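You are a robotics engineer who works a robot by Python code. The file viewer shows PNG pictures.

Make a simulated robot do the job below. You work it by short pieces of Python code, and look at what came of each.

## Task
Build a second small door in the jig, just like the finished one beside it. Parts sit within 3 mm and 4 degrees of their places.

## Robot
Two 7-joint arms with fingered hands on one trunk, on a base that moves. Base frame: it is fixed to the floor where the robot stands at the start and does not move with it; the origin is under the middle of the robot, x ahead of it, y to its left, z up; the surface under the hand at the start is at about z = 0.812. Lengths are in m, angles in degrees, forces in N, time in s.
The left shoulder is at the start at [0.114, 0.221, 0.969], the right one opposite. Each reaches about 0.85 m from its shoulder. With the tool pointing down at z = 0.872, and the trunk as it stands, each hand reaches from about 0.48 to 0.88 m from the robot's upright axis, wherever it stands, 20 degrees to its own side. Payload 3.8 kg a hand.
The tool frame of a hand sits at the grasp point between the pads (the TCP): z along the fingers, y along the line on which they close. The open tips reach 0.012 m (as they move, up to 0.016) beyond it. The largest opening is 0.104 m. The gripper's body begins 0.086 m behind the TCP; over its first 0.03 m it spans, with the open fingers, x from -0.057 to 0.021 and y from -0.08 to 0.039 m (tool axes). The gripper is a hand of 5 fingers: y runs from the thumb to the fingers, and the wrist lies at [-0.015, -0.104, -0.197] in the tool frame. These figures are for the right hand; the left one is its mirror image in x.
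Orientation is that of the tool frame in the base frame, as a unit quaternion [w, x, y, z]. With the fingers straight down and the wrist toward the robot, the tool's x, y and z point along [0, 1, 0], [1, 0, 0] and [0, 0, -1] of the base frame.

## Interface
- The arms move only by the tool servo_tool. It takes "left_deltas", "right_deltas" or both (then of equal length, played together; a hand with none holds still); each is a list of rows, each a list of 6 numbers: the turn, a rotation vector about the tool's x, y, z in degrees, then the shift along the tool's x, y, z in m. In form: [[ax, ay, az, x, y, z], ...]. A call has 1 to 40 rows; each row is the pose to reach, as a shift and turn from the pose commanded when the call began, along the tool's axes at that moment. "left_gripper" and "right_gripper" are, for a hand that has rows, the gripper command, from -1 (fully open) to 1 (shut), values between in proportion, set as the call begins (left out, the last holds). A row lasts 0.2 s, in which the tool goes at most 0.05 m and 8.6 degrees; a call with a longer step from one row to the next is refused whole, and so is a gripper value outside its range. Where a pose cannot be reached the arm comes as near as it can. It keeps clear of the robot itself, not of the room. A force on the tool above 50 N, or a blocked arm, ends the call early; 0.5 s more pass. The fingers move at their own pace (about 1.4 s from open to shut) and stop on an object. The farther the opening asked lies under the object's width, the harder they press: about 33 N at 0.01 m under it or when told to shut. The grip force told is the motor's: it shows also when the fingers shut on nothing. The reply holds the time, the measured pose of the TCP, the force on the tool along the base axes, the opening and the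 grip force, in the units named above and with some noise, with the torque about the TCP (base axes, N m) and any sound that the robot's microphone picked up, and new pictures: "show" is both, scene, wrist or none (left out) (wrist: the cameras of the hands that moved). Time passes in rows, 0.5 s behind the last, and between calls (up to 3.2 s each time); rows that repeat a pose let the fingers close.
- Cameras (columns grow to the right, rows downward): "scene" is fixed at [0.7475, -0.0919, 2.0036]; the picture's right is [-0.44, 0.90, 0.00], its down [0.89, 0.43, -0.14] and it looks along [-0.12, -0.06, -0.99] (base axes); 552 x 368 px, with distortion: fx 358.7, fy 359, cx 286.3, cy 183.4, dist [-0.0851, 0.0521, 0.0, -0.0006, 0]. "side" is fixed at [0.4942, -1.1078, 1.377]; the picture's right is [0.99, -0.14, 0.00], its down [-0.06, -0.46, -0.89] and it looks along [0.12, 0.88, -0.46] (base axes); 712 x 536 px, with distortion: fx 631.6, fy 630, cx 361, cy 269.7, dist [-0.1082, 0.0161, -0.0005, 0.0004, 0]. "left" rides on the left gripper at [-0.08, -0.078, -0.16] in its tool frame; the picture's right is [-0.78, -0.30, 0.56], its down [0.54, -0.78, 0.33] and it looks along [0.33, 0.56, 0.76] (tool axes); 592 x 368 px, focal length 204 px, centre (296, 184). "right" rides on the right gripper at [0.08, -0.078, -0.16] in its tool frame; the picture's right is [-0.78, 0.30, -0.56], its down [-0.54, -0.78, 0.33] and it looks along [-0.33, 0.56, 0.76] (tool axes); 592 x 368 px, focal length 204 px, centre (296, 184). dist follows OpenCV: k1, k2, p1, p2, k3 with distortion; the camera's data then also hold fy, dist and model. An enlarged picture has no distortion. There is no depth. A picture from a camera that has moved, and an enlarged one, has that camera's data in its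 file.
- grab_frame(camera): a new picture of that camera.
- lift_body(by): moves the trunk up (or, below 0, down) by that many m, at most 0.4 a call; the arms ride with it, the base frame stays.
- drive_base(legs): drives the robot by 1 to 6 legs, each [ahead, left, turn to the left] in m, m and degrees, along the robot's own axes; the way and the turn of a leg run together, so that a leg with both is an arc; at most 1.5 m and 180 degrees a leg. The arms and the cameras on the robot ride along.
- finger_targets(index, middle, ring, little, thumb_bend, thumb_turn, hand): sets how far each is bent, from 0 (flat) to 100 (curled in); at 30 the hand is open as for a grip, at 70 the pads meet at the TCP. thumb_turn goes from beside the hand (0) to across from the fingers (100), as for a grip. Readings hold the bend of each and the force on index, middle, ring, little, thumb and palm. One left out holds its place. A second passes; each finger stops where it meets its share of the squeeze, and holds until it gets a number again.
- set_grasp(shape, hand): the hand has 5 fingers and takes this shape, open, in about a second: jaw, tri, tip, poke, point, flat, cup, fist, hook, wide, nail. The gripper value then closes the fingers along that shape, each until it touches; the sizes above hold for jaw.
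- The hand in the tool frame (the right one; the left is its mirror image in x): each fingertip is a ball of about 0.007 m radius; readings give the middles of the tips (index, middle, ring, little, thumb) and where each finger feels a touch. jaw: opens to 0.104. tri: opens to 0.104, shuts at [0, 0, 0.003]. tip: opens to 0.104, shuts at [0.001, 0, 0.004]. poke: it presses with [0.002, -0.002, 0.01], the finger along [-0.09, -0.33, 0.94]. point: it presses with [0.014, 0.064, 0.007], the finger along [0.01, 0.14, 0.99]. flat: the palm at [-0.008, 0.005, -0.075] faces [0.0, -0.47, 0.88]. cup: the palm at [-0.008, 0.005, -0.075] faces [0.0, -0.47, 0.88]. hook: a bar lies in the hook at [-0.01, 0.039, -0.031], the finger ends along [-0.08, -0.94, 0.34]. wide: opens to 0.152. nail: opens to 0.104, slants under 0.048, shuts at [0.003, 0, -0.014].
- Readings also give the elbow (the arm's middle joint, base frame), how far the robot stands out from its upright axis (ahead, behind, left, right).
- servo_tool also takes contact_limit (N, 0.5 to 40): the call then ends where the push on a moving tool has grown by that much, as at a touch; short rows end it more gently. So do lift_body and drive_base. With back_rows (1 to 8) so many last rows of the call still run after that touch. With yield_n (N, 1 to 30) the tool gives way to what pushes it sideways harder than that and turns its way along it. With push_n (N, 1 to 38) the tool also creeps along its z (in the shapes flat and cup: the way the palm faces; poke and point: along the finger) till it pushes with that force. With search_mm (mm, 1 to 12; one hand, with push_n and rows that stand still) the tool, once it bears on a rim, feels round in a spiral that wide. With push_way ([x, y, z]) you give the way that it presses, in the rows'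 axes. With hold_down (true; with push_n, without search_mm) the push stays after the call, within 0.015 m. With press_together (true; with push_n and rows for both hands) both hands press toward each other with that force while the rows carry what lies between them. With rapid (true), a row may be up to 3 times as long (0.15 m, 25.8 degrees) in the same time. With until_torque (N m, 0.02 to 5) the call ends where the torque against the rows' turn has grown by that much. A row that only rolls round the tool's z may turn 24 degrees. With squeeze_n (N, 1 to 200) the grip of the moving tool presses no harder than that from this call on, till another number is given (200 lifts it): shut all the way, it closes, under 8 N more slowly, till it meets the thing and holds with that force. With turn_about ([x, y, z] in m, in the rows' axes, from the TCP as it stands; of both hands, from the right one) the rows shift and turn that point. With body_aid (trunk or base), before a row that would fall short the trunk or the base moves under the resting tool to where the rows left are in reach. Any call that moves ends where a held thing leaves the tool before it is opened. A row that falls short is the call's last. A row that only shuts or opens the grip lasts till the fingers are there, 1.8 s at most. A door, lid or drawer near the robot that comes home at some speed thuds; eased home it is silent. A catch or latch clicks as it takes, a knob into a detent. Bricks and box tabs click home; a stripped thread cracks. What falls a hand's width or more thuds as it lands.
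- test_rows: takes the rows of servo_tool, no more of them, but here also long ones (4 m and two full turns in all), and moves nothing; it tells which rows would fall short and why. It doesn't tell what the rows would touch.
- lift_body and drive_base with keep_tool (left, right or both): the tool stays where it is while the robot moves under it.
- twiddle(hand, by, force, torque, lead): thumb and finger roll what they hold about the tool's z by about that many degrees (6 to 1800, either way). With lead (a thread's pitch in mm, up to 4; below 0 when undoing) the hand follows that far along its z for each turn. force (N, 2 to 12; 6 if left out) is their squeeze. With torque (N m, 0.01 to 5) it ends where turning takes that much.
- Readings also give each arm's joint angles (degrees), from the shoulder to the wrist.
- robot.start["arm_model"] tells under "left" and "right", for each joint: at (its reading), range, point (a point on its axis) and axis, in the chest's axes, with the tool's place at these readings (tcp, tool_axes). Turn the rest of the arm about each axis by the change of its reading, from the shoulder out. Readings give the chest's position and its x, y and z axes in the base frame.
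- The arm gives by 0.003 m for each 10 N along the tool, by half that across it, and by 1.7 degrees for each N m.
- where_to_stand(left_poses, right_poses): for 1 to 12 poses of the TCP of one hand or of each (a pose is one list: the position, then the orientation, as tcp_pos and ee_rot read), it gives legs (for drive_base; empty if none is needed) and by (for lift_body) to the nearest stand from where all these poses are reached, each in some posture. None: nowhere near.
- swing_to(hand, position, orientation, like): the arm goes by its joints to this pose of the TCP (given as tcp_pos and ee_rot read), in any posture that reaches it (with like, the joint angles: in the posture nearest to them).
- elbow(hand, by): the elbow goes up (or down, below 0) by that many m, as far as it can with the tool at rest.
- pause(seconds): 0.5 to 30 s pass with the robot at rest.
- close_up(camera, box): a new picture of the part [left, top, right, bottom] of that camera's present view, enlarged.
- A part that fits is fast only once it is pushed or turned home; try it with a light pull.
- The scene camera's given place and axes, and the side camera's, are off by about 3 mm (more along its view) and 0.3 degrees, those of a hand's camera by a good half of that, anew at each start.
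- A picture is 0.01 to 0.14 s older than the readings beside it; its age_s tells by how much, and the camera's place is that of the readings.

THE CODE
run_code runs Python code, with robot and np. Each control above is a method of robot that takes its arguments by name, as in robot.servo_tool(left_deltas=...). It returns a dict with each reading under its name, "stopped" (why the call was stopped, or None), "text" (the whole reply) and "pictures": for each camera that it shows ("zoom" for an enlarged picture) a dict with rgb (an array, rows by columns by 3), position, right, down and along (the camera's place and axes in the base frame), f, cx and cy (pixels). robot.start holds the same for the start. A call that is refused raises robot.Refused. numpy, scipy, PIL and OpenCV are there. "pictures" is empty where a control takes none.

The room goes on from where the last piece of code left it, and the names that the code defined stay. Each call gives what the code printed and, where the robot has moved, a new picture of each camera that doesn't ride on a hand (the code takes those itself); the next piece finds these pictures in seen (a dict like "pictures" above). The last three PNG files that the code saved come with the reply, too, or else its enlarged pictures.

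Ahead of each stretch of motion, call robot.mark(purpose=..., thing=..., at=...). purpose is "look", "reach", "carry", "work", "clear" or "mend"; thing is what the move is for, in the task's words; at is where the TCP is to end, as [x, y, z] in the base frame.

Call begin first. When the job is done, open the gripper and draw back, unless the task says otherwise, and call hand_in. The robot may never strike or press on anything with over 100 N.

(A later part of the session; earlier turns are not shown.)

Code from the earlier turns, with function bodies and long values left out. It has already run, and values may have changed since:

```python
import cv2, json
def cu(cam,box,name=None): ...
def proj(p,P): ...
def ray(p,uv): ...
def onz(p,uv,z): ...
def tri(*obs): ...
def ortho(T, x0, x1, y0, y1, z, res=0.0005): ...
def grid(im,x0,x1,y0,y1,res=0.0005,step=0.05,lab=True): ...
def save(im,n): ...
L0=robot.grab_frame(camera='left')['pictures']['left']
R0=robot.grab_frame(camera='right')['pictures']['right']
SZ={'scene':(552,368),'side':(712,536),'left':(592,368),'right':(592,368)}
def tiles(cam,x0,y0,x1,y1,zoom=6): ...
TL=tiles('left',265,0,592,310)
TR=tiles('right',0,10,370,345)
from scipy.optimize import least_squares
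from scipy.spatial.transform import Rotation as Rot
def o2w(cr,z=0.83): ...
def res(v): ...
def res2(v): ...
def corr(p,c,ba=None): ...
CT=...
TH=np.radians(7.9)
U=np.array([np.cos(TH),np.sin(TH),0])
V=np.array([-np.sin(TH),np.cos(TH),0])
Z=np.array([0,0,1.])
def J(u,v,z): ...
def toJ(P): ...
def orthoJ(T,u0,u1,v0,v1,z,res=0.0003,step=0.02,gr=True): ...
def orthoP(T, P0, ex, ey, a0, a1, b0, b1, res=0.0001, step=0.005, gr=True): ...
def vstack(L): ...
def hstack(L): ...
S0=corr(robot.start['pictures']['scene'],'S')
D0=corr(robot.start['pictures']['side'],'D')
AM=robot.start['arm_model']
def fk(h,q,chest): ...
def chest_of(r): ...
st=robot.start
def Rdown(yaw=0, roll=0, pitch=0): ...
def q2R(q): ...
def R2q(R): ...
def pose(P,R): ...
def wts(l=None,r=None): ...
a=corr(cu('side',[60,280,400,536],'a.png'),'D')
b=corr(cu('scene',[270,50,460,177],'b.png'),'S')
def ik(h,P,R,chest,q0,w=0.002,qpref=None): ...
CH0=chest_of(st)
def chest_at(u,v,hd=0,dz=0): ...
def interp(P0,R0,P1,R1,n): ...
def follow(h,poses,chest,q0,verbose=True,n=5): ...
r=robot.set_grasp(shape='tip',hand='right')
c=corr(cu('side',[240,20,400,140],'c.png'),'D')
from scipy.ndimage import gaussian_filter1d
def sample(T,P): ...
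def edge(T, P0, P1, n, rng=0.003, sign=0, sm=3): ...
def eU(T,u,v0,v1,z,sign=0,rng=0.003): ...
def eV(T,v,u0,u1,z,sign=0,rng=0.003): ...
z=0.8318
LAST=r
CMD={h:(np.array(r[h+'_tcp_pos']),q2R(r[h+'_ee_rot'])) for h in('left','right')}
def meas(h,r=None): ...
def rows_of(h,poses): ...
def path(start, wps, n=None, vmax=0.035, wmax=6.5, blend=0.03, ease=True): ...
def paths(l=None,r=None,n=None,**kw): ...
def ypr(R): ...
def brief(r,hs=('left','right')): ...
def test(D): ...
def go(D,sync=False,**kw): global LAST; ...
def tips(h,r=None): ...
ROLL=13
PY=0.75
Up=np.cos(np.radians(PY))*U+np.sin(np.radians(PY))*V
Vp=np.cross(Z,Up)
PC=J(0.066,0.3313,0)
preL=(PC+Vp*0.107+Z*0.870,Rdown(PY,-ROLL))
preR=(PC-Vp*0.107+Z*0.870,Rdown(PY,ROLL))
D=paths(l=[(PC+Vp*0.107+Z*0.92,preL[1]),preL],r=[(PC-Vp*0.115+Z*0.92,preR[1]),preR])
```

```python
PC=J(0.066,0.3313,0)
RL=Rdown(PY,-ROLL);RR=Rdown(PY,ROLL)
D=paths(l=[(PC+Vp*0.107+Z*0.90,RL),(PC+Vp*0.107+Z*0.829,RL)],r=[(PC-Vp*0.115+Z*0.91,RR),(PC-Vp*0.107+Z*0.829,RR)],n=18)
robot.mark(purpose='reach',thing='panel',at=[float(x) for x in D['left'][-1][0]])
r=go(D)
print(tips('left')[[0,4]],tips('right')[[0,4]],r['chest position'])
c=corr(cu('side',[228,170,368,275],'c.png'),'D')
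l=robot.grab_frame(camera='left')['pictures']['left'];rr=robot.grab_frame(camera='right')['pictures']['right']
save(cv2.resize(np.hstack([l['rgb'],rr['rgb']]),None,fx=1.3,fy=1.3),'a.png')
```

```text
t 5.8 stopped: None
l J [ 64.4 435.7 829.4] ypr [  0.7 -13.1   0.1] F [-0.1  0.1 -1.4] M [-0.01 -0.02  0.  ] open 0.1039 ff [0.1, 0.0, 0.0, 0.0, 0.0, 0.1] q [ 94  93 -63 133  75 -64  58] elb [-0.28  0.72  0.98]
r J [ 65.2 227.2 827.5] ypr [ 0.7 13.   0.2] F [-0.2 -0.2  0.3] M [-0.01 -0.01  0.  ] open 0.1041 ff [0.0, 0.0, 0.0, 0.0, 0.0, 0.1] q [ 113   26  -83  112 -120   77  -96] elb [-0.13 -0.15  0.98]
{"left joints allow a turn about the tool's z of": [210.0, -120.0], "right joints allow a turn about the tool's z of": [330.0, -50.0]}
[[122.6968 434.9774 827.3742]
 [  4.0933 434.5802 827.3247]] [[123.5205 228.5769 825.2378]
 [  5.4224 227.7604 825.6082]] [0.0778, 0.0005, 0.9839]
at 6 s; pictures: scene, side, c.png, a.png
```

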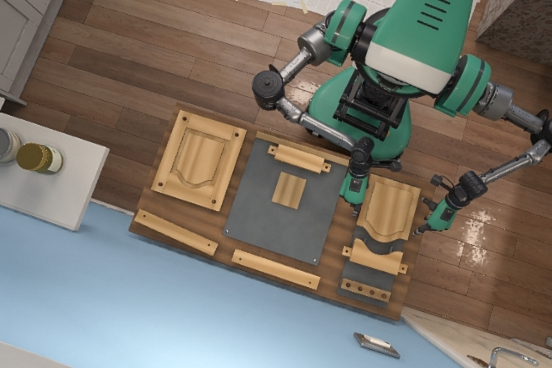

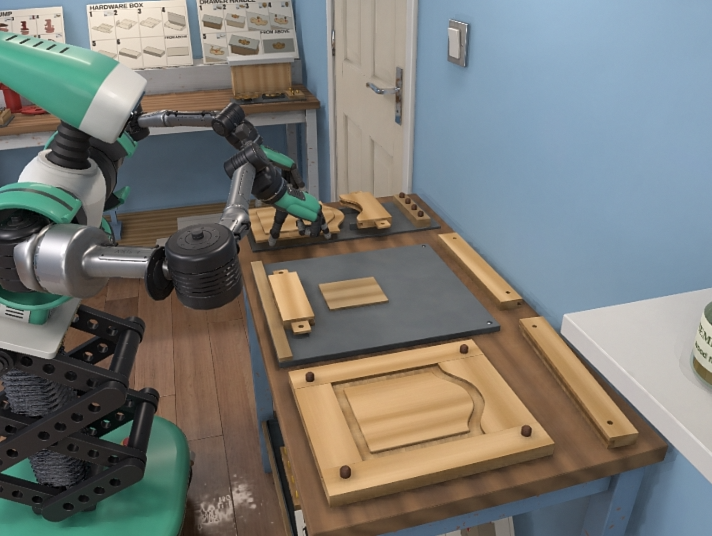

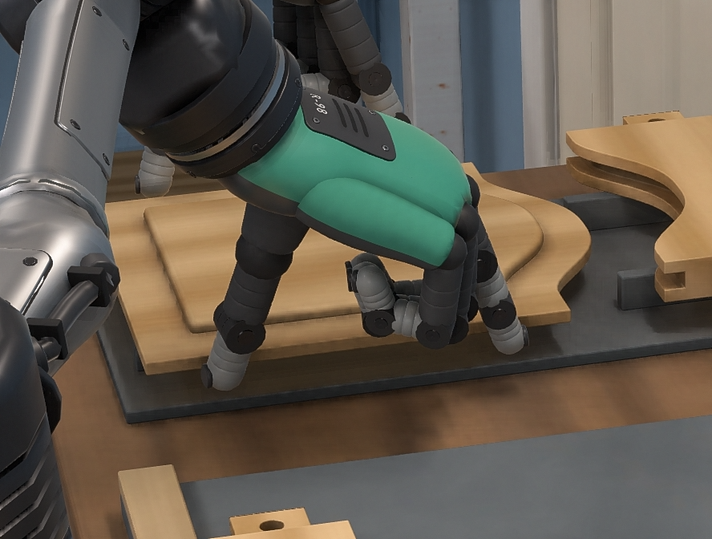

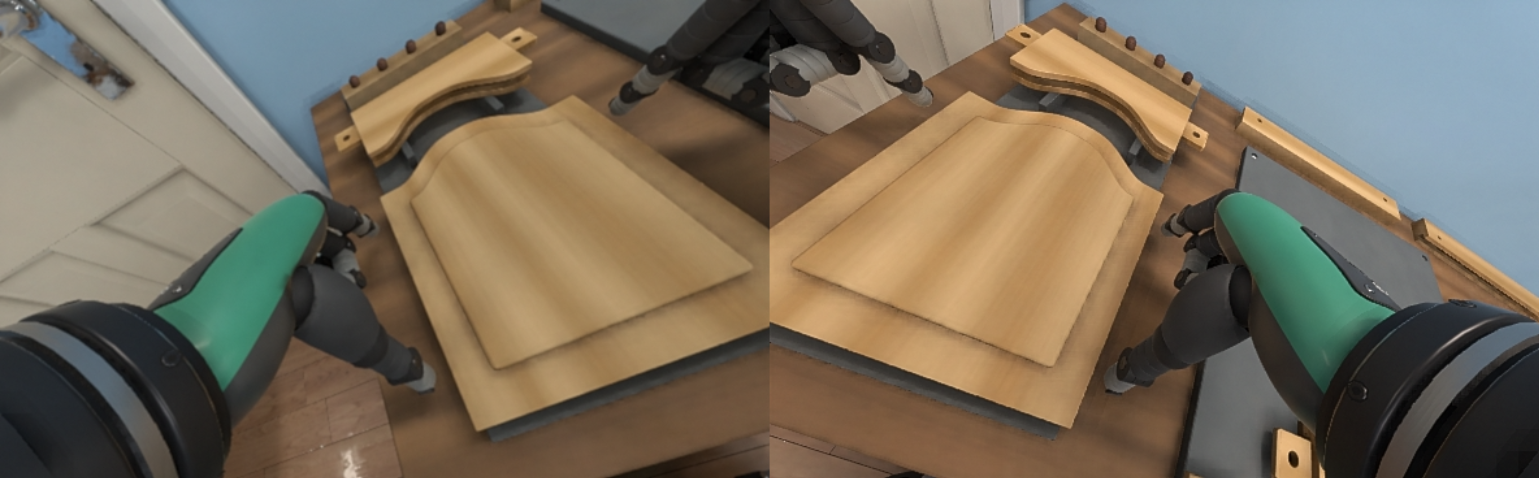

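```python
KEY={'scene':'S','side':'D'}
def fullcam(cam):
    return S0 if cam=='scene' else D0
def zoom_at(cam,X,z=6,p0=None):
    if p0 is None: p0=fullcam(cam) if cam in KEY else robot.grab_frame(camera=cam)['pictures'][cam]
    uv=proj(p0,X);W,H=SZ[cam];w,h=int(np.ceil(W/z)),int(np.ceil(H/z))
    x=int(np.clip(uv[0]-w/2,0,W-w));y=int(np.clip(uv[1]-h/2,0,H-h))
    p=cu(cam,[x,y,x+w,y+h])
    return corr(p,KEY[cam]) if cam in KEY else p
def view(p,X,half=0.02,N=300,up=None):
    # virtual view centred on X, scale: half (m) at X's range
    d=X-p['position'];d/=np.linalg.norm(d);up=Z if up is None else up
    ex=np.cross(d,up);ex/=np.linalg.norm(ex);ey=np.cross(ex,d)
    return orthoP([p],X,ex,ey,-half,half,-half,half,2*half/N,gr=False)[:N,:N].copy(),ex,ey
def ballview(cam,X,rad,half=0.02,N=300,p0=None):
    p=zoom_at(cam,X,p0=p0);im,ex,ey=view(p,X,half,N,U if cam=='scene' else Z)
    ov=im.copy();cv2.circle(ov,(N//2,N//2),int(round(rad/(2*half)*N)),(255,0,0),1,cv2.LINE_AA);cv2.drawMarker(ov,(N//2,N//2),(255,0,0),0,6)
    return ov
def tipsW(h,r=None):
    r=LAST if r is None else r
    P,R=meas(h,r);return [P+R@np.array(t) for t in r[h+'_fingertips']]
rowsI=[]
for cam in('side','scene'):
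    rowsI.append(hstack([ballview(cam,tipsW(h)[i],0.007) for h in('left','right') for i in(0,4)]))
rowsI.append(hstack([ballview(h,tipsW(h)[i],0.007) for h in('left','right') for i in(0,4)]))
save(vstack(rowsI),'a.png')
print(l['position'],meas('left')[0]+meas('left')[1]@np.array([-0.08,-0.078,-0.16]))
print(meas('left')[1].T@(l['position']-meas('left')[0]),meas('right')[1].T@(rr['position']-meas('right')[0]))
for h in('left','right'):
    print(toJ(fk(h,LAST[h+'_joint angles'],chest_of(LAST))[0])*1000,toJ(CMD[h][0])*1000)
```

```text
[0.4372 0.2292 1.003 ] [0.4365 0.2285 1.0035]
[-0.0793 -0.0772 -0.1597] [ 0.0807 -0.0769 -0.1628]
[ 65.056  436.3034 830.5673] [ 64.5994 438.2908 829.    ]
[ 65.0849 228.265  829.4872] [ 67.4006 224.3092 829.    ]
at 6 s; pictures: a.png
```

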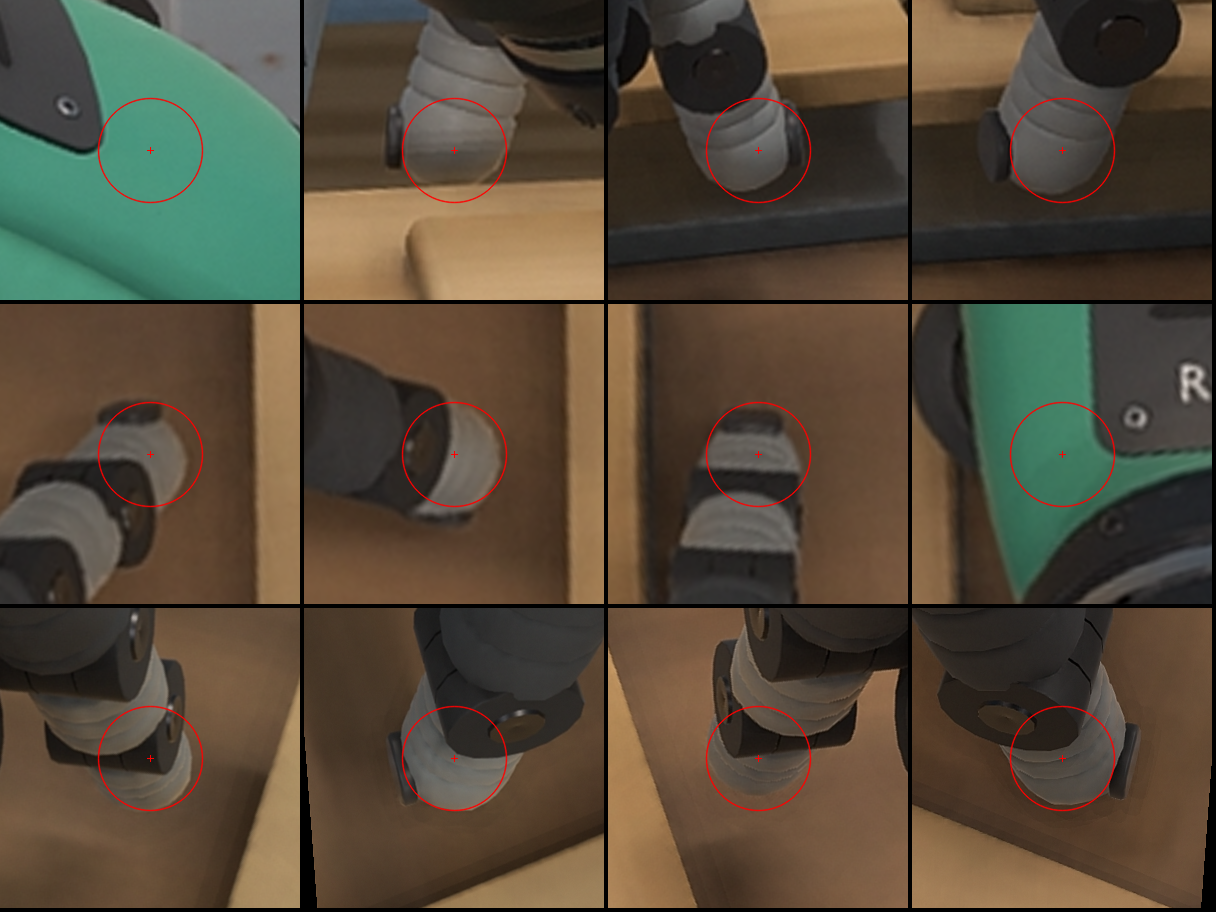

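```python
g=robot.grab_frame(camera='right');print(g.keys());print(g['text'])
MOUNT={}
for h,p in(('left',L0),('right',R0)):
    P,R=meas(h,st);MOUNT[h]=(R.T@(p['position']-P),R.T@np.column_stack([p['right'],p['down'],p['along']]));print(MOUNT[h])
def tcp_from_cam(h,p):
    Rc=np.column_stack([p['right'],p['down'],p['along']]);R=Rot.from_matrix(Rc@MOUNT[h][1].T).as_matrix();return p['position']-R@MOUNT[h][0],R
for h in('left','right'):
    for i in range(2):
        P,R=tcp_from_cam(h,robot.grab_frame(camera=h)['pictures'][h]);print(h,toJ(P)*1000,ypr(R))
```

```text
dict_keys(['stopped', 'text', 'taken', 'pictures'])
taken
(array([-0.0817, -0.0786, -0.1602]), array([[-0.7766,  0.5343,  0.334 ],
       [-0.2947, -0.7765,  0.557 ],
       [ 0.5569,  0.3341,  0.7604]]))
(array([ 0.0814, -0.0782, -0.1629]), array([[-0.7773, -0.534 , -0.3325],
       [ 0.2959, -0.7768,  0.5558],
       [-0.5552,  0.3336,  0.7619]]))
left [ 65.5288 437.8881 828.2635] [  0.6315 -13.0944   0.1603]
left [ 65.5288 437.8881 828.2635] [  0.6315 -13.0944   0.1603]
right [ 66.3111 226.4951 827.1165] [ 0.6676 13.002   0.263 ]
right [ 66.3111 226.4951 827.1165] [ 0.6676 13.002   0.263 ]
at 6 s; pictures: none, as the robot has not moved
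```

```python
def sync(*hs):
    for h in hs or('left','right'):
        CMD[h]=tcp_from_cam(h,robot.grab_frame(camera=h)['pictures'][h])
        print('sync',h,np.round(toJ(CMD[h][0])*1000,1),np.round(ypr(CMD[h][1]),2))
sync()
gL=(PC+Vp*0.0955+Z*0.828,RL);gR=(PC-Vp*0.0955+Z*0.828,RR)
robot.mark(purpose='reach',thing='panel',at=[float(x) for x in gL[0]])
r=go(paths(l=[gL],r=[gR],n=4))
def mid_about():
    PL,PR=CMD['left'][0],CMD['right'][0];return [float(x) for x in CMD['right'][1].T@((PL-PR)/2)]
r=go({'left':[gL]*7,'right':[gR]*7},push_n=10,press_together=True,turn_about=mid_about(),sync=True)
print(r['text'])
print(tips('left')[[0,4]],tips('right')[[0,4]])
```

```text
sync left [ 65.5 437.9 828.3] [  0.63 -13.09   0.16]
sync right [ 66.3 226.5 827.1] [ 0.67 13.    0.26]
t 6.9 stopped: None
l J [ 64.4 426.4 829.7] ypr [  0.7 -13.   -0.3] F [-0.1  0.8  0.6] M [ 0.01  0.01 -0.03] open 0.1039 ff [0.1, 0.1, 0.0, 0.0, 0.3, 0.0] q [ 94  92 -63 134  73 -65  60] elb [-0.27  0.72  0.98]
r J [ 66.4 235.8 830.3] ypr [ 0.7 13.2 -0.2] F [-0.2  0.2 -0.5] M [-0.01  0.03  0.02] open 0.1041 ff [0.0, 0.0, 0.0, 0.0, 0.1, 0.0] q [ 113   24  -83  110 -120   78  -96] elb [-0.13 -0.14  0.98]
{"left joints allow a turn about the tool's z of": [210.0, -120.0], "right joints allow a turn about the tool's z of": [320.0, -50.0]}
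t 8.9 stopped: None
l J [ 66.1 422.5 829.9] ypr [  1.  -12.5  -0.4] F [-1.6 12.9  0.8] M [ 0.05 -0.04  0.05] open 0.0983 ff [6.8, 0.1, 0.0, 0.0, 5.9, 0.0] q [ 94  90 -62 134  72 -66  61] elb [-0.27  0.72  0.98]
r J [ 66.3 240.4 833.3] ypr [ 0.4 12.9 -0.1] F [ -0.3 -12.3   2.6] M [-0.06  0.05  0.05] open 0.1041 ff [5.7, 0.0, 0.0, 0.1, 6.3, 0.1] q [ 113   23  -83  110 -120   78  -96] elb [-0.13 -0.13  0.98]
{'left_mean force': [-1.42, 7.31, 0.4], 'left_touch': [[-0.0041, 0.0584, 0.0044], None, None, None, [-0.0038, -0.0598, 0.0033]], 'right_mean force': [0.69, -6.68, 1.75], 'right_touch': [[0.003, 0.0598, 0.0062], None, None, None, [0.0024, -0.0615, 0.0062]], "left joints allow a turn about the tool's z of": [220.0, -120.0], "right joints allow a turn about the tool's z of": [320.0, -50.0]}
t: 8.9
left_tcp_pos: [0.5107, 0.2684, 0.8299]
left_ee_rot: [0.085, 0.646, 0.755, -0.068]
left_wrist_force: [-3.4, 12.6, 0.8]
left_mean force: [-1.42, 7.31, 0.4]
left_moment: [0.05, -0.03, 0.05]
left_opening: 0.0983
left_finger_force: 0.0
left_shape: tip
left_bend: [30.0, 93.0, 95.0, 96.0, 33.0, 100.0]
left_finger forces: [6.8, 0.1, 0.0, 0.0, 5.9, 0.0]
left_fingertips: [[0.0012, 0.0581, 0.0022], [0.009, -0.0037, -0.0476], [0.0251, -0.0069, -0.0547], [0.036, -0.0088, -0.0624], [0.002, -0.0602, 0.0008]]
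left_touch: [[-0.0041, 0.0584, 0.0044], -, -, -, [-0.0038, -0.0598, 0.0033]]
left_joint angles: [94.0, 90.3, -62.5, 133.8, 72.3, -66.0, 61.0]
left_elbow: [0.1409, 0.5132, 0.9757]
right_tcp_pos: [0.5359, 0.088, 0.8333]
right_ee_rot: [-0.084, 0.65, 0.751, 0.074]
right_wrist_force: [1.4, -12.2, 2.6]
right_mean force: [0.69, -6.68, 1.75]
right_moment: [-0.07, 0.04, 0.05]
right_opening: 0.1041
right_finger_force: 0.0
right_shape: tip
right_bend: [30.0, 93.0, 95.0, 96.0, 33.0, 99.0]
right_finger forces: [5.7, 0.0, 0.0, 0.1, 6.3, 0.1]
right_fingertips: [[-0.0014, 0.0585, 0.0018], [-0.0086, -0.0048, -0.0469], [-0.0247, -0.008, -0.0557], [-0.0358, -0.0079, -0.0624], [-0.002, -0.0601, 0.0005]]
right_touch: [[0.003, 0.0598, 0.0062], -, -, -, [0.0024, -0.0615, 0.0062]]
right_joint angles: [113.4, 23.2, -83.1, 109.6, -120.5, 78.2, -95.6]
right_elbow: [0.3941, -0.3098, 0.9786]
left joints allow a turn about the tool's z of: [220.0, -120.0]
right joints allow a turn about the tool's z of: [320.0, -50.0]
trunk travel left (down, up): [-0.075, 0.381]
robot x, y, heading: [-0.002, 0.0009, 0.1]
stands out: [0.605, 0.317, 0.58, 0.364]
chest position: [0.0774, 0.0005, 0.984]
chest axes: [[0.9297, 0.0, -0.3684], [0.0, 1.0, -0.0001], [0.3684, 0.0001, 0.9297]]
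[[124.1887 424.2717 827.9077]
 [  5.8831 423.2035 828.256 ]] [[124.7696 239.7447 831.3476]
 [  6.1748 238.1786 832.2502]]
at 9 s; pictures: scene, side
```

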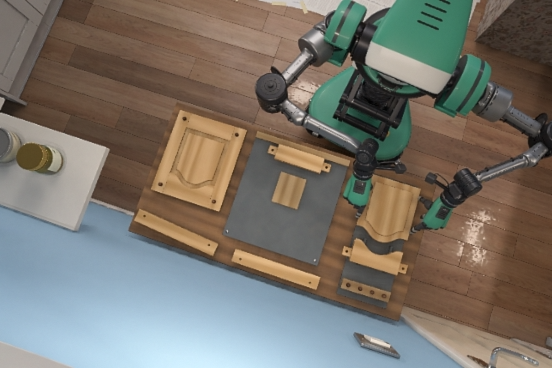

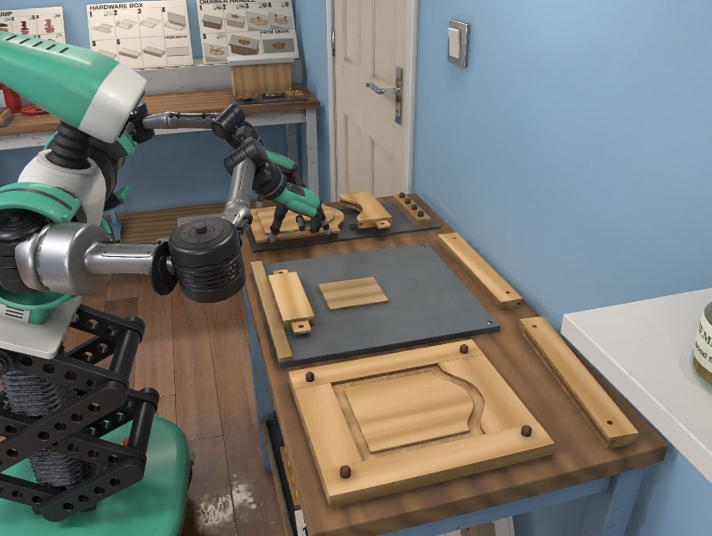

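```python
for h in('left','right'):
    P,R=tcp_from_cam(h,robot.grab_frame(camera=h)['pictures'][h]);print(h,toJ(P)*1000,ypr(R))
rowsI=[]
for cam in('side',):
    rowsI.append(hstack([ballview(cam,tipsW(h)[i],0.0065) for h in('left','right') for i in(0,4)]))
rowsI.append(hstack([ballview(h,tipsW(h)[i],0.0065) for h in('left','right') for i in(0,4)]))
rowsI.append(hstack([ballview(o,tipsW(h)[i],0.0065) for h,o in(('left','right'),('right','left')) for i in(0,4)]))
save(vstack(rowsI),'a.png')
c=corr(cu('side',[238,180,358,270],'c.png'),'D')
```

```text
left [ 66.356  423.722  829.0275] [  0.9744 -12.6209  -0.4353]
right [ 68.0666 237.3778 830.4621] [ 0.4435 12.8067 -0.1131]
at 9 s; pictures: a.png, c.png
```

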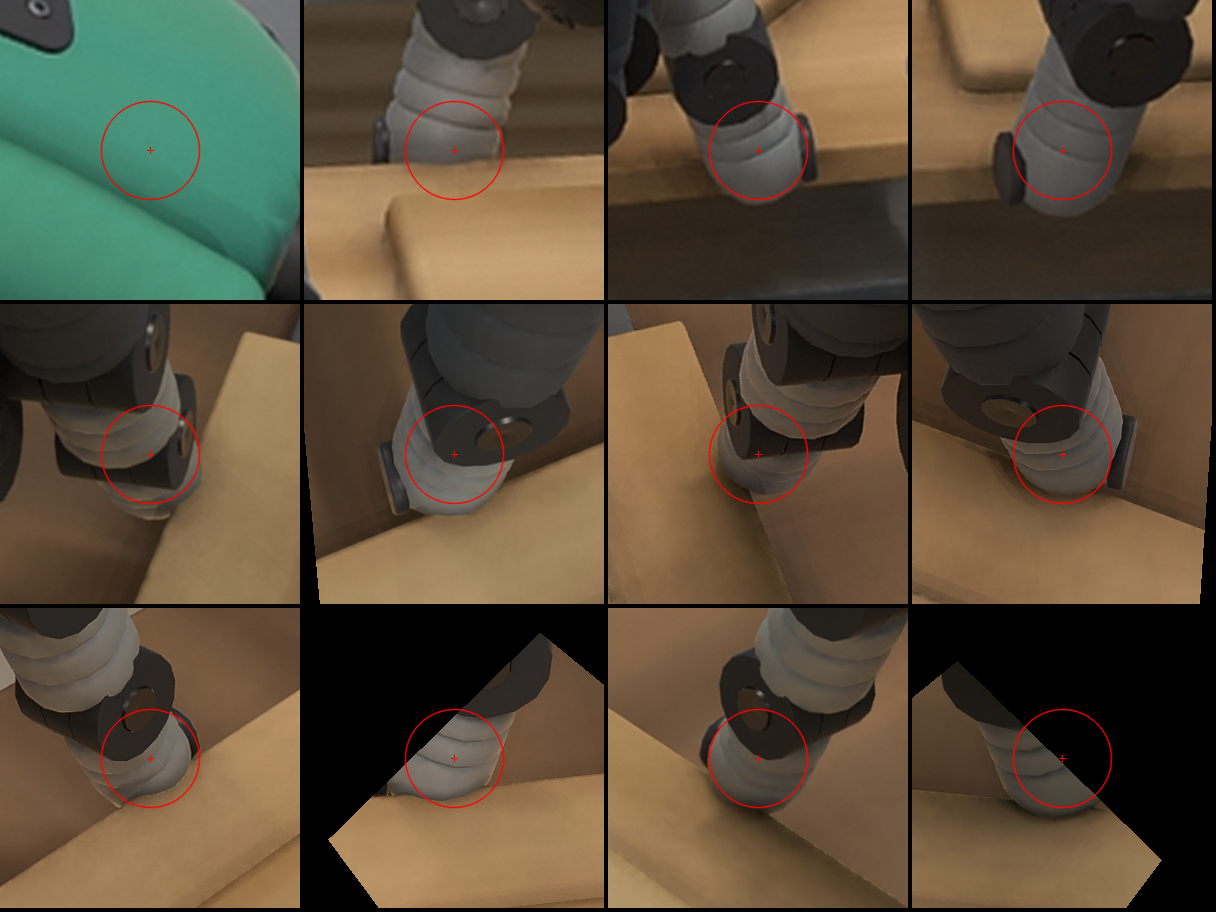

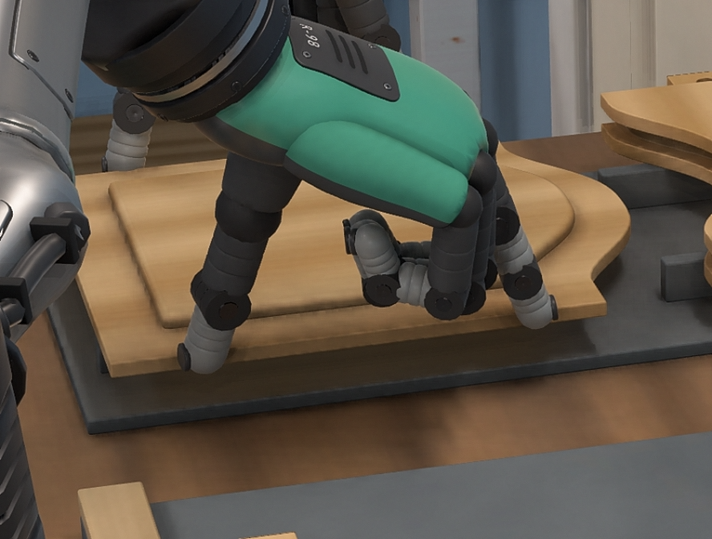

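```python
def rel(h,du=0,dv=0,dz=0,dyaw=0):
    P,R=CMD[h];return P+du*U+dv*V+dz*Z,Rot.from_rotvec(Z*np.radians(dyaw)).as_matrix()@R
def now(h): return tcp_from_cam(h,robot.grab_frame(camera=h)['pictures'][h])
def show(*hs):
    for h in hs or('left','right'):
        P,R=now(h);print('now',h,np.round(toJ(P)*1000,1),np.round(ypr(R),2),'| cmd',np.round(toJ(CMD[h][0])*1000,1),np.round(ypr(CMD[h][1]),2))
CMD['left']=(now('left')[0],RL);CMD['right']=(now('right')[0],RR)
robot.mark(purpose='mend',thing='panel',at=[float(x) for x in gL[0]])
r=go({'left':[rel('left',0,0.005,0),rel('left',0,0.006,-0.0018),rel('left',0,0.005,-0.0018)],'right':[rel('right',0,-0.005,0),rel('right',0,-0.006,-0.0032),rel('right',0,-0.005,-0.0032)]})
show()
```

```text
t 10.0 stopped: None
l J [ 64.4 426.8 829.4] ypr [  0.5 -12.7  -0.5] F [0.2 7.9 1.7] M [-0.02 -0.01 -0.14] open 0.0985 ff [2.6, 0.0, 0.0, 0.1, 5.1, 0.0] q [ 94  91 -63 134  73 -65  60] elb [-0.27  0.71  0.98]
r J [ 68.1 237.1 829.6] ypr [ 0.9 13.2 -0.4] F [-0.2 -8.1  5.1] M [0.03 0.06 0.19] open 0.103 ff [3.5, 0.1, 0.0, 0.0, 6.0, 0.0] q [ 113   24  -83  110 -121   77  -96] elb [-0.13 -0.13  0.98]
{'left_touch': [[-0.0073, 0.059, 0.0046], None, None, None, [-0.0076, -0.0589, 0.0029]], 'right_touch': [[0.0063, 0.0576, 0.0062], None, None, None, [0.006, -0.0609, 0.0053]], "left joints allow a turn about the tool's z of": [210.0, -120.0], "right joints allow a turn about the tool's z of": [320.0, -50.0]}
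now left [ 64.9 426.8 827.7] [  0.53 -12.84  -0.2 ] | cmd [ 66.4 428.7 827.2] [  0.75 -13.    -0.  ]
now right [ 68.2 233.1 830.2] [ 0.71 13.09 -0.3 ] | cmd [ 68.1 232.4 827.3] [ 0.75 13.    0.  ]
at 10 s; pictures: scene, side
```

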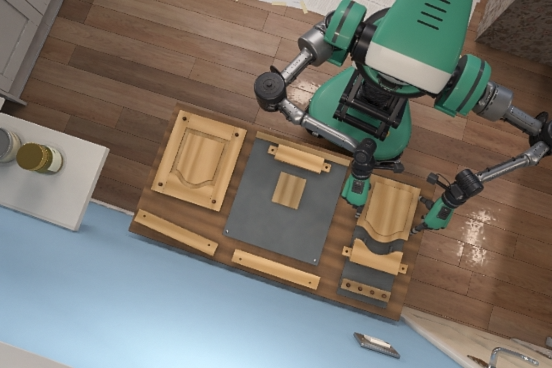

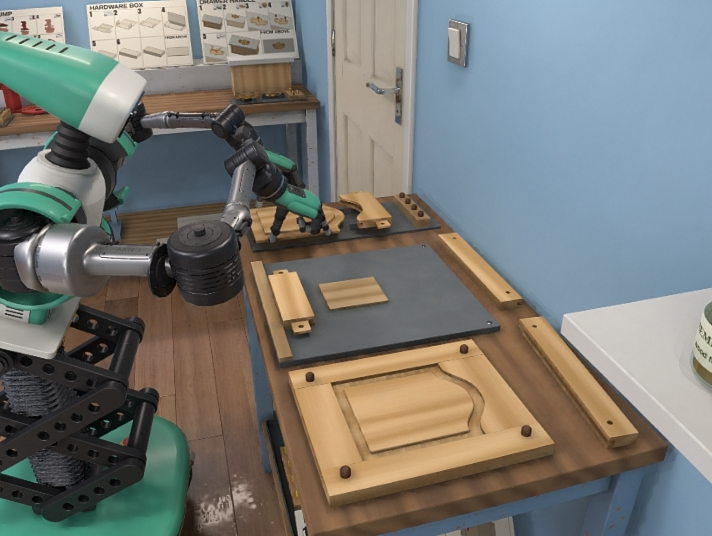

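```python
def settle(s=0.5,hs=('left','right')):
    global LAST
    r=robot.pause(seconds=s);LAST=r;brief(r,hs);return r
show()
r=settle()
show()
print(tips('left')[[0,4]],tips('right')[[0,4]],r['left_fingertips'],r['right_fingertips'],r['chest position'],r['chest axes'],r['robot x, y, heading'])
```

```text
now left [ 64.9 426.8 827.7] [  0.53 -12.84  -0.2 ] | cmd [ 66.4 428.7 827.2] [  0.75 -13.    -0.  ]
now right [ 68.2 233.1 830.2] [ 0.71 13.09 -0.3 ] | cmd [ 68.1 232.4 827.3] [ 0.75 13.    0.  ]
t 10.5 stopped: None
l J [ 64.3 426.4 829.2] ypr [  0.4 -12.8  -0.5] F [-0.4  6.1  1.1] M [ 0.03 -0.02 -0.26] open 0.0911 ff [0.8, 0.0, 0.0, 0.0, 5.1, 0.1] q [ 94  91 -63 134  73 -65  60] elb [-0.27  0.71  0.98]
r J [ 67.5 236.9 830.9] ypr [ 1.  13.2 -0.3] F [-0.1 -5.3  4.4] M [0.02 0.18 0.23] open 0.097 ff [1.6, 0.0, 0.0, 0.1, 5.6, 0.1] q [ 113   24  -83  110 -120   77  -96] elb [-0.13 -0.13  0.98]
{'left_mean force': [-1.48, 6.56, 0.74], 'left_touch': [[-0.0067, 0.059, 0.003], None, None, None, [-0.0074, -0.0606, 0.0031]], 'right_mean force': [0.6, -7.29, 4.91], 'right_touch': [[0.0041, 0.0592, 0.0042], None, None, None, [0.006, -0.0603, 0.0051]]}
now left [ 64.1 426.3 826.6] [  0.37 -12.81  -0.33] | cmd [ 66.4 428.7 827.2] [  0.75 -13.    -0.  ]
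now right [ 67.7 235.4 829.6] [ 0.83 13.12 -0.04] | cmd [ 68.1 232.4 827.3] [ 0.75 13.    0.  ]
[[123.5314 425.5152 828.1293]
 [  4.5343 423.6519 828.7329]] [[126.3711 239.1842 829.0509]
 [  7.5822 237.5306 828.7249]] [[-0.001, 0.0592, 0.0018], [0.009, -0.0037, -0.0476], [0.0251, -0.0069, -0.0547], [0.036, -0.0088, -0.0624], [-0.0022, -0.0598, 0.0005]] [[0.0008, 0.0589, 0.0024], [-0.0086, -0.0048, -0.0469], [-0.0247, -0.008, -0.0557], [-0.0358, -0.0079, -0.0624], [0.0012, -0.0599, 0.0022]] [0.0769, 0.0004, 0.9831] [[0.9297, 0.0, -0.3684], [0.0, 1.0, 0.0], [0.3684, 0.0, 0.9297]] [-0.002, 0.0009, 0.1]
at 11 s; pictures: scene, side
```

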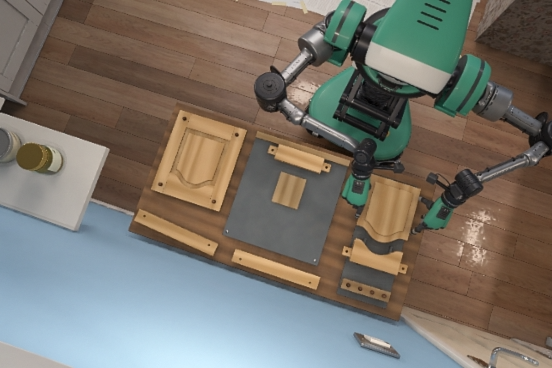

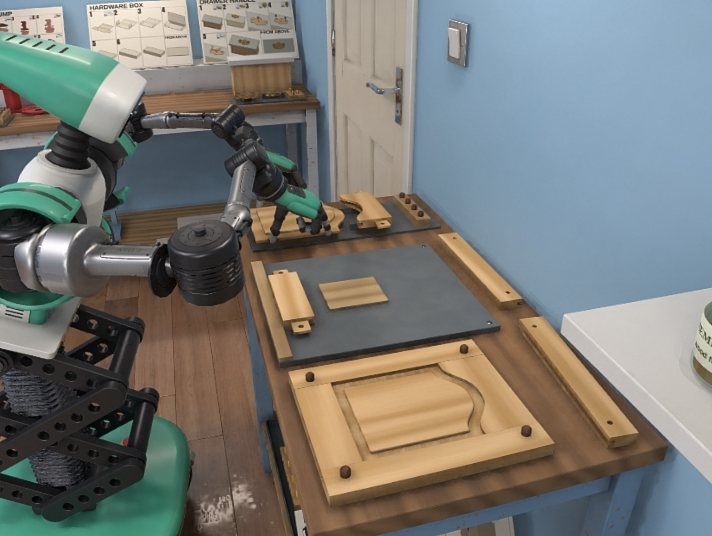

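```python
def tiles_around(cam,pts,pad=6,zoom=6,p0=None):
    if p0 is None: p0=fullcam(cam) if cam in KEY else robot.grab_frame(camera=cam)['pictures'][cam]
    uv=proj(p0,np.array(pts));W,H=SZ[cam]
    x0,y0=np.clip(uv.min(0)-pad,0,[W,H]);x1,y1=np.clip(uv.max(0)+pad,0,[W,H])
    T=tiles(cam,x0,y0,x1,y1,zoom)
    return [corr(p,KEY[cam]) for p in T] if cam in KEY else T
def region(cam,u0,u1,v0,v1,z,**kw): return tiles_around(cam,[J(u,v,z) for u in(u0,u1) for v in(v0,v1)],**kw)
T2={c:region(c,-0.04,0.36,0.21,0.45,0.83) for c in('scene','side')}
T2['left']=tiles('left',230,0,592,368);T2['right']=tiles('right',0,0,380,368)
for k,T in [('S0',CT['S']),('D0',CT['D']),('L0',TL),('R0',TR)]+list(T2.items()):
    z=0.8285
    print(k,'panel left',eV(T,0.418,-0.025,-0.015,z,-1),eV(T,0.4195,0.07,0.09,z,-1),'right',eV(T,0.2425,-0.025,-0.015,z,1),eV(T,0.2445,0.07,0.09,z,1),
      'bottom',eU(T,-0.0285,0.39,0.41,z,1),eU(T,-0.0265,0.25,0.27,z,1),'top',eU(T,0.180,0.328,0.338,z,-1),end=' | ')
    z=0.8415
    print('rail far',eU(T,0.2675,0.385,0.405,z,-1,0.005),eU(T,0.2692,0.26,0.28,z,-1,0.005),'ends',eV(T,0.4125,0.20,0.22,z,-1,0.005),eV(T,0.2528,0.20,0.22,z,1,0.005))
save(hstack([orthoJ(T2[c],-0.05,0.38,0.21,0.46,0.8285,0.0007,0.02) for c in('scene','side','left','right')]),'a.png')
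```

```text
S0 panel left 417.99 419.37 right 242.12 243.69 bottom -28.65 -26.6 top 180.48 | rail far 267.75 269.49 ends 413.39 250.01
D0 panel left 418.71 419.99 right 242.4 243.72 bottom -28.35 -26.34 top 180.53 | rail far 267.61 269.5 ends 413.94 253.21
L0 panel left 416.87 418.16 right 241.86 243.09 bottom -28.98 -27.32 top 180.19 | rail far 267.49 268.73 ends 412.17 252.3
R0 panel left nan nan right nan 242.99 bottom nan nan top 180.66 | rail far 268.13 270.14 ends nan 254.57
scene panel left 419.1 419.5 right 245.02 243.67 bottom -27.04 -26.07 top 181.81 | rail far 267.81 269.67 ends 413.33 249.95
side panel left 419.6 420.26 right 243.16 243.59 bottom -25.7 -26.93 top 181.54 | rail far 267.53 269.5 ends 413.76 252.95
left panel left 417.39 418.08 right nan 244.89 bottom -27.01 nan top 178.69 | rail far 263.63 265.22 ends 411.91 254.3
right panel left nan 420.53 right 241.64 242.54 bottom nan -25.79 top 179.63 | rail far 271.9 274.1 ends 414.42 252.03
at 28 s; pictures: a.png
```

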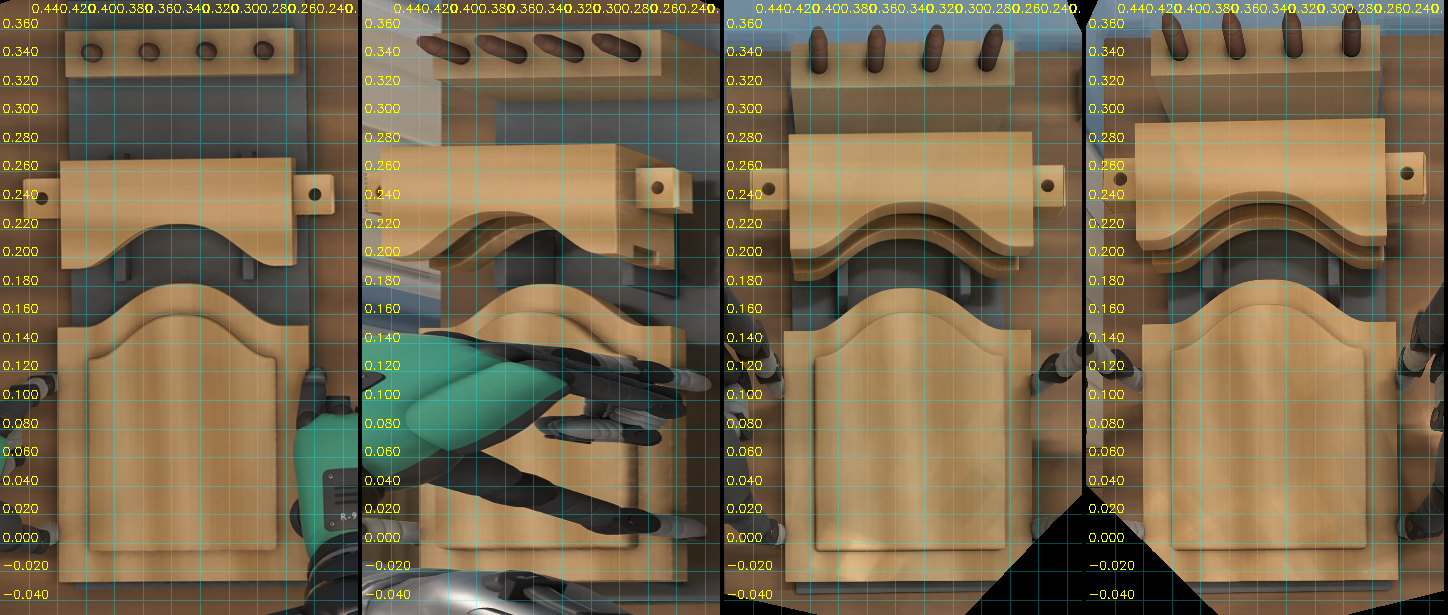

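```python
for i in range(3):
    r=settle();print(r['left_bend'],r['right_bend'],r['left_fingertips'][0],r['left_fingertips'][4],r['right_fingertips'][0],r['right_fingertips'][4],r['chest position'],r['left_joint angles'],r['right_joint angles'])
    show()
```

```text
t 30.8 stopped: None
l J [ 64.6 424.8 827.6] ypr [  0.8 -12.8  -0.4] F [-0.7  6.3  0.5] M [ 0.03 -0.06 -0.07] open 0.0876 ff [2.5, 0.0, 0.1, 0.0, 3.3, 0.1] q [ 94  91 -63 134  73 -65  60] elb [-0.27  0.71  0.98]
r J [ 67.6 236.2 828.4] ypr [ 0.5 13.1 -0.1] F [ 0.6 -6.   0.8] M [0.   0.   0.02] open 0.0851 ff [2.7, 0.0, 0.0, 0.0, 3.0, 0.0] q [ 113   24  -83  110 -121   78  -96] elb [-0.13 -0.14  0.98]
{'left_mean force': [-0.91, 5.08, 0.22], 'left_touch': [[-0.0046, 0.0495, 0.006], None, None, None, [-0.0064, -0.0557, 0.0028]], 'right_mean force': [1.05, -5.96, 0.38], 'right_touch': [[0.0051, 0.0478, 0.0064], None, None, None, [0.0061, -0.0562, 0.0033]]}
[36.0, 93.0, 95.0, 96.0, 38.0, 99.0] [37.0, 93.0, 95.0, 96.0, 38.0, 98.0] [0.0002, 0.0484, 0.0047] [0.0001, -0.0561, 0.0006] [0.0002, 0.0477, 0.0054] [-0.0008, -0.056, 0.0009] [0.0771, 0.0005, 0.9831] [93.6, 91.2, -62.6, 133.8, 72.9, -64.9, 60.1] [112.9, 23.9, -83.4, 110.0, -120.9, 77.5, -95.7]
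now left [ 63.9 426.6 826. ] [  0.72 -12.87  -0.23] | cmd [ 66.4 428.7 827.2] [  0.75 -13.    -0.  ]
now right [ 68.8 235.4 827. ] [ 0.54 12.97 -0.11] | cmd [ 68.1 232.4 827.3] [ 0.75 13.    0.  ]
t 31.9 stopped: None
l J [ 64.6 424.7 827.3] ypr [  0.7 -12.8  -0.4] F [-0.6  4.9  0.1] M [ 0.03  0.04 -0.06] open 0.0858 ff [2.2, 0.0, 0.0, 0.0, 3.2, 0.0] q [ 94  91 -63 134  73 -65  60] elb [-0.27  0.71  0.98]
r J [ 67.7 236.1 828.3] ypr [ 0.5 13.1 -0.1] F [ 0.1 -5.3 -0.1] M [-0.01 -0.02  0.04] open 0.0848 ff [2.8, 0.0, 0.1, 0.0, 2.8, 0.0] q [ 113   24  -83  110 -121   78  -96] elb [-0.13 -0.14  0.98]
{'left_mean force': [-1.24, 5.18, -0.04], 'left_touch': [[-0.0046, 0.0521, 0.0048], None, None, None, [-0.0052, -0.0561, 0.0035]], 'right_mean force': [1.06, -5.75, 0.33], 'right_touch': [[0.0063, 0.0484, 0.0058], None, None, None, [0.0061, -0.056, 0.0027]]}
[35.0, 93.0, 95.0, 96.0, 38.0, 99.0] [37.0, 93.0, 95.0, 96.0, 38.0, 98.0] [-0.0003, 0.0519, 0.0034] [0.0016, -0.0565, 0.0011] [0.0004, 0.0487, 0.0049] [-0.0008, -0.056, 0.0009] [0.0772, 0.0004, 0.9831] [93.6, 91.2, -62.6, 133.8, 73.0, -65.0, 60.1] [112.9, 23.9, -83.4, 110.0, -120.9, 77.5, -95.7]
now left [ 63.8 426.5 825.8] [  0.72 -12.89  -0.15] | cmd [ 66.4 428.7 827.2] [  0.75 -13.    -0.  ]
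now right [ 68.6 235.4 826.9] [ 0.54 12.96 -0.06] | cmd [ 68.1 232.4 827.3] [ 0.75 13.    0.  ]
t 32.9 stopped: None
l J [ 65.  424.9 827.4] ypr [  0.8 -12.8  -0.4] F [0.4 5.8 0.9] M [ 0.    0.01 -0.03] open 0.0846 ff [2.8, 0.0, 0.0, 0.1, 2.9, 0.0] q [ 94  91 -63 134  73 -65  60] elb [-0.27  0.72  0.98]
r J [ 67.7 236.2 828.2] ypr [ 0.5 13.1 -0.1] F [ 0.6 -6.2  0.3] M [ 0.03 -0.02  0.04] open 0.0845 ff [2.8, 0.0, 0.0, 0.0, 3.0, 0.0] q [ 113   24  -83  110 -121   78  -96] elb [-0.13 -0.14  0.98]
{'left_mean force': [-0.61, 5.91, 0.02], 'left_touch': [[-0.0061, 0.0503, 0.0051], None, None, None, [-0.0066, -0.0556, 0.0028]], 'right_mean force': [0.71, -5.74, 0.28], 'right_touch': [[0.0061, 0.0489, 0.0056], None, None, None, [0.0049, -0.0563, 0.0029]]}
[37.0, 93.0, 95.0, 96.0, 38.0, 99.0] [37.0, 93.0, 95.0, 96.0, 38.0, 98.0] [-0.0011, 0.0503, 0.0039] [-0.0003, -0.056, 0.0006] [-0.0003, 0.0485, 0.0047] [-0.0008, -0.056, 0.0009] [0.0774, -0.0008, 0.9832] [93.6, 91.2, -62.6, 133.8, 72.9, -65.0, 60.1] [112.9, 23.9, -83.4, 110.0, -120.9, 77.5, -95.7]
now left [ 64.1 426.6 825.9] [  0.77 -12.88  -0.21] | cmd [ 66.4 428.7 827.2] [  0.75 -13.    -0.  ]
now right [ 68.8 235.4 826.9] [ 0.52 12.97 -0.1 ] | cmd [ 68.1 232.4 827.3] [ 0.75 13.    0.  ]
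at 33 s; pictures: scene, side
```

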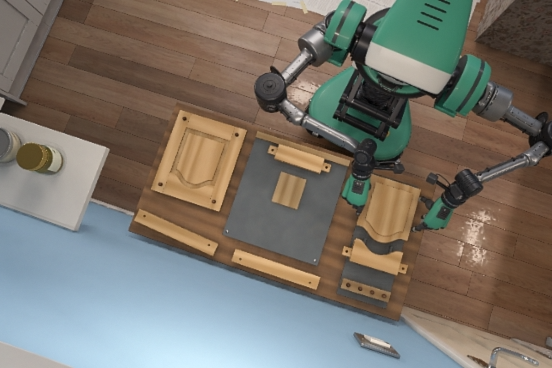

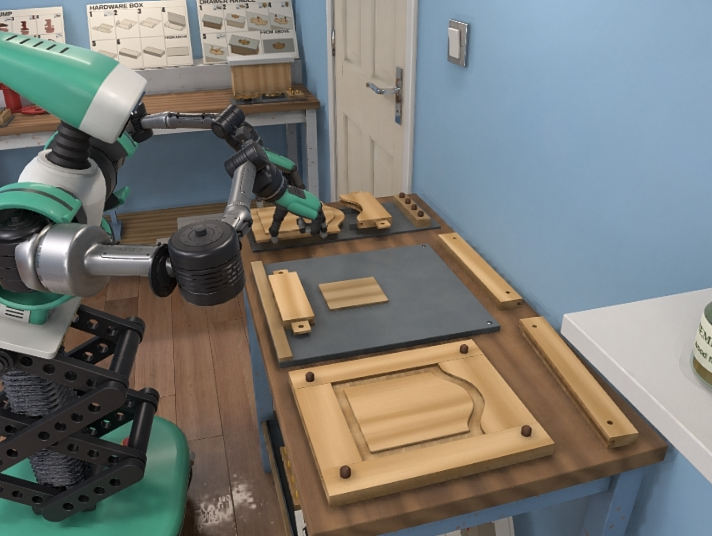

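```python
def hold(n,hs=('left','right')): return {h:[CMD[h]]*n for h in hs}
def fing(r):
    for h in('left','right'): print(h[0],r[h+'_bend'],'tips',np.round(tips(h,r)[[0,4]],1).tolist())
CMD['left']=meas('left');CMD['right']=meas('right')
robot.mark(purpose='reach',thing='panel',at=[float(x) for x in CMD['left'][0]])
r=go(hold(8),push_n=12,press_together=True,turn_about=mid_about());fing(r)
r=settle(1.0);fing(r)
```

```text
t 35.8 stopped: None
l J [ 65.  425.  828.6] ypr [  1.1 -12.6  -0.5] F [-1.3 11.8  0.3] M [ 0.06 -0.03  0.15] open 0.0865 ff [7.8, 0.0, 0.1, 0.0, 4.3, 0.0] q [ 94  91 -62 134  72 -66  61] elb [-0.27  0.72  0.98]
r J [ 67.3 238.6 826.6] ypr [ 0.1 13.  -0.1] F [ -0.5 -12.1   2.4] M [-0.04  0.07 -0.12] open 0.0849 ff [7.8, 0.0, 0.1, 0.0, 4.7, 0.0] q [ 113   23  -84  110 -121   78  -95] elb [-0.13 -0.13  0.98]
{'left_mean force': [-2.08, 9.95, 0.56], 'left_touch': [[-0.0037, 0.0495, 0.0051], None, None, None, [-0.0037, -0.056, 0.0022]], 'right_mean force': [0.63, -9.9, 1.62], 'right_touch': [[0.004, 0.0495, 0.0058], None, None, None, [0.0046, -0.0545, 0.003]], "left joints allow a turn about the tool's z of": [220.0, -120.0], "right joints allow a turn about the tool's z of": [320.0, -50.0]}
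l [37.0, 93.0, 95.0, 96.0, 38.0, 100.0] tips [[113.8, 425.0, 824.3], [9.2, 425.2, 826.7]]
r [36.0, 93.0, 95.0, 96.0, 38.0, 99.0] tips [[115.8, 239.4, 822.0], [12.1, 237.0, 824.4]]
t 37.0 stopped: None
l J [ 65.2 425.3 828.6] ypr [  1.3 -12.7  -0.4] F [-1.1 13.8  0.6] M [0.05 0.04 0.19] open 0.0861 ff [8.4, 0.0, 0.1, 0.1, 4.2, 0.1] q [ 94  91 -62 134  72 -66  61] elb [-0.27  0.72  0.98]
r J [ 67.8 238.6 826.6] ypr [-0.1 12.9  0. ] F [  1.  -13.5   1.3] M [-0.03  0.08 -0.14] open 0.0837 ff [8.2, 0.2, 0.1, 0.0, 4.5, 0.0] q [ 113   23  -84  110 -121   78  -95] elb [-0.13 -0.13  0.98]
{'left_mean force': [-2.49, 12.29, 0.61], 'left_touch': [[-0.0055, 0.0491, 0.0063], None, None, None, [-0.0033, -0.0553, 0.0017]], 'right_mean force': [1.22, -12.5, 0.94], 'right_touch': [[0.0049, 0.0503, 0.0053], None, None, None, [0.0037, -0.055, 0.0016]]}
l [37.0, 93.0, 95.0, 96.0, 38.0, 100.0] tips [[113.9, 425.4, 824.2], [9.4, 425.4, 826.8]]
r [37.0, 93.0, 95.0, 96.0, 38.0, 99.0] tips [[117.9, 239.7, 822.1], [12.6, 237.1, 824.5]]
at 37 s; pictures: scene, side
```

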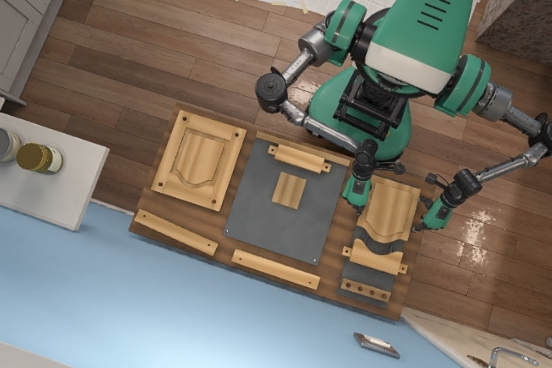

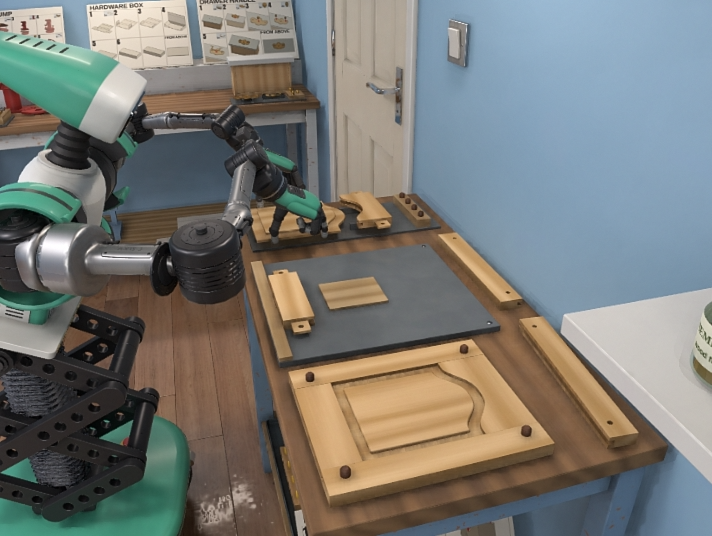

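```python
CMD['left']=meas('left');CMD['right']=meas('right')
robot.mark(purpose='carry',thing='panel',at=[float(x) for x in J(0.124,0.094,0.823)])
D=paths(l=[rel('left',dz=0.010)],r=[rel('right',dz=0.011)],n=4)
r=go(D,push_n=12,press_together=True,turn_about=mid_about());fing(r)
c=corr(cu('side',[238,180,358,270],'c.png'),'D')
l=robot.grab_frame(camera='left')['pictures']['left'];rr=robot.grab_frame(camera='right')['pictures']['right']
save(cv2.resize(np.hstack([l['rgb'],rr['rgb']]),None,fx=1.3,fy=1.3),'a.png')
```

```text
t 38.7 stopped: None
l J [ 66.2 424.2 838.7] ypr [  1.3 -12.7  -0.4] F [-0.9 12.  -0.9] M [0.03 0.02 0.19] open 0.0858 ff [8.3, 0.0, 0.0, 0.0, 4.0, 0.0] q [ 94  90 -61 134  74 -67  61] elb [-0.26  0.72  0.98]
r J [ 68.  238.1 838.2] ypr [-0.2 12.8  0. ] F [  0.  -12.   -1.1] M [-0.08  0.01 -0.22] open 0.0852 ff [8.6, 0.0, 0.0, 0.0, 3.8, 0.0] q [ 114   23  -83  109 -120   79  -96] elb [-0.13 -0.13  0.98]
{'left_touch': [[-0.0054, 0.0493, 0.0061], None, None, None, [-0.0037, -0.0563, 0.0019]], 'right_touch': [[0.0063, 0.0494, 0.0066], None, None, None, [0.0039, -0.0551, 0.0029]], "left joints allow a turn about the tool's z of": [210.0, -120.0], "right joints allow a turn about the tool's z of": [320.0, -50.0]}
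l [36.0, 93.0, 95.0, 96.0, 38.0, 100.0] tips [[115.5, 423.6, 834.3], [11.7, 424.9, 836.5]]
r [36.0, 93.0, 95.0, 96.0, 38.0, 99.0] tips [[117.1, 239.3, 833.8], [12.8, 236.7, 836.1]]
at 40 s; pictures: scene, side, c.png, a.png
```

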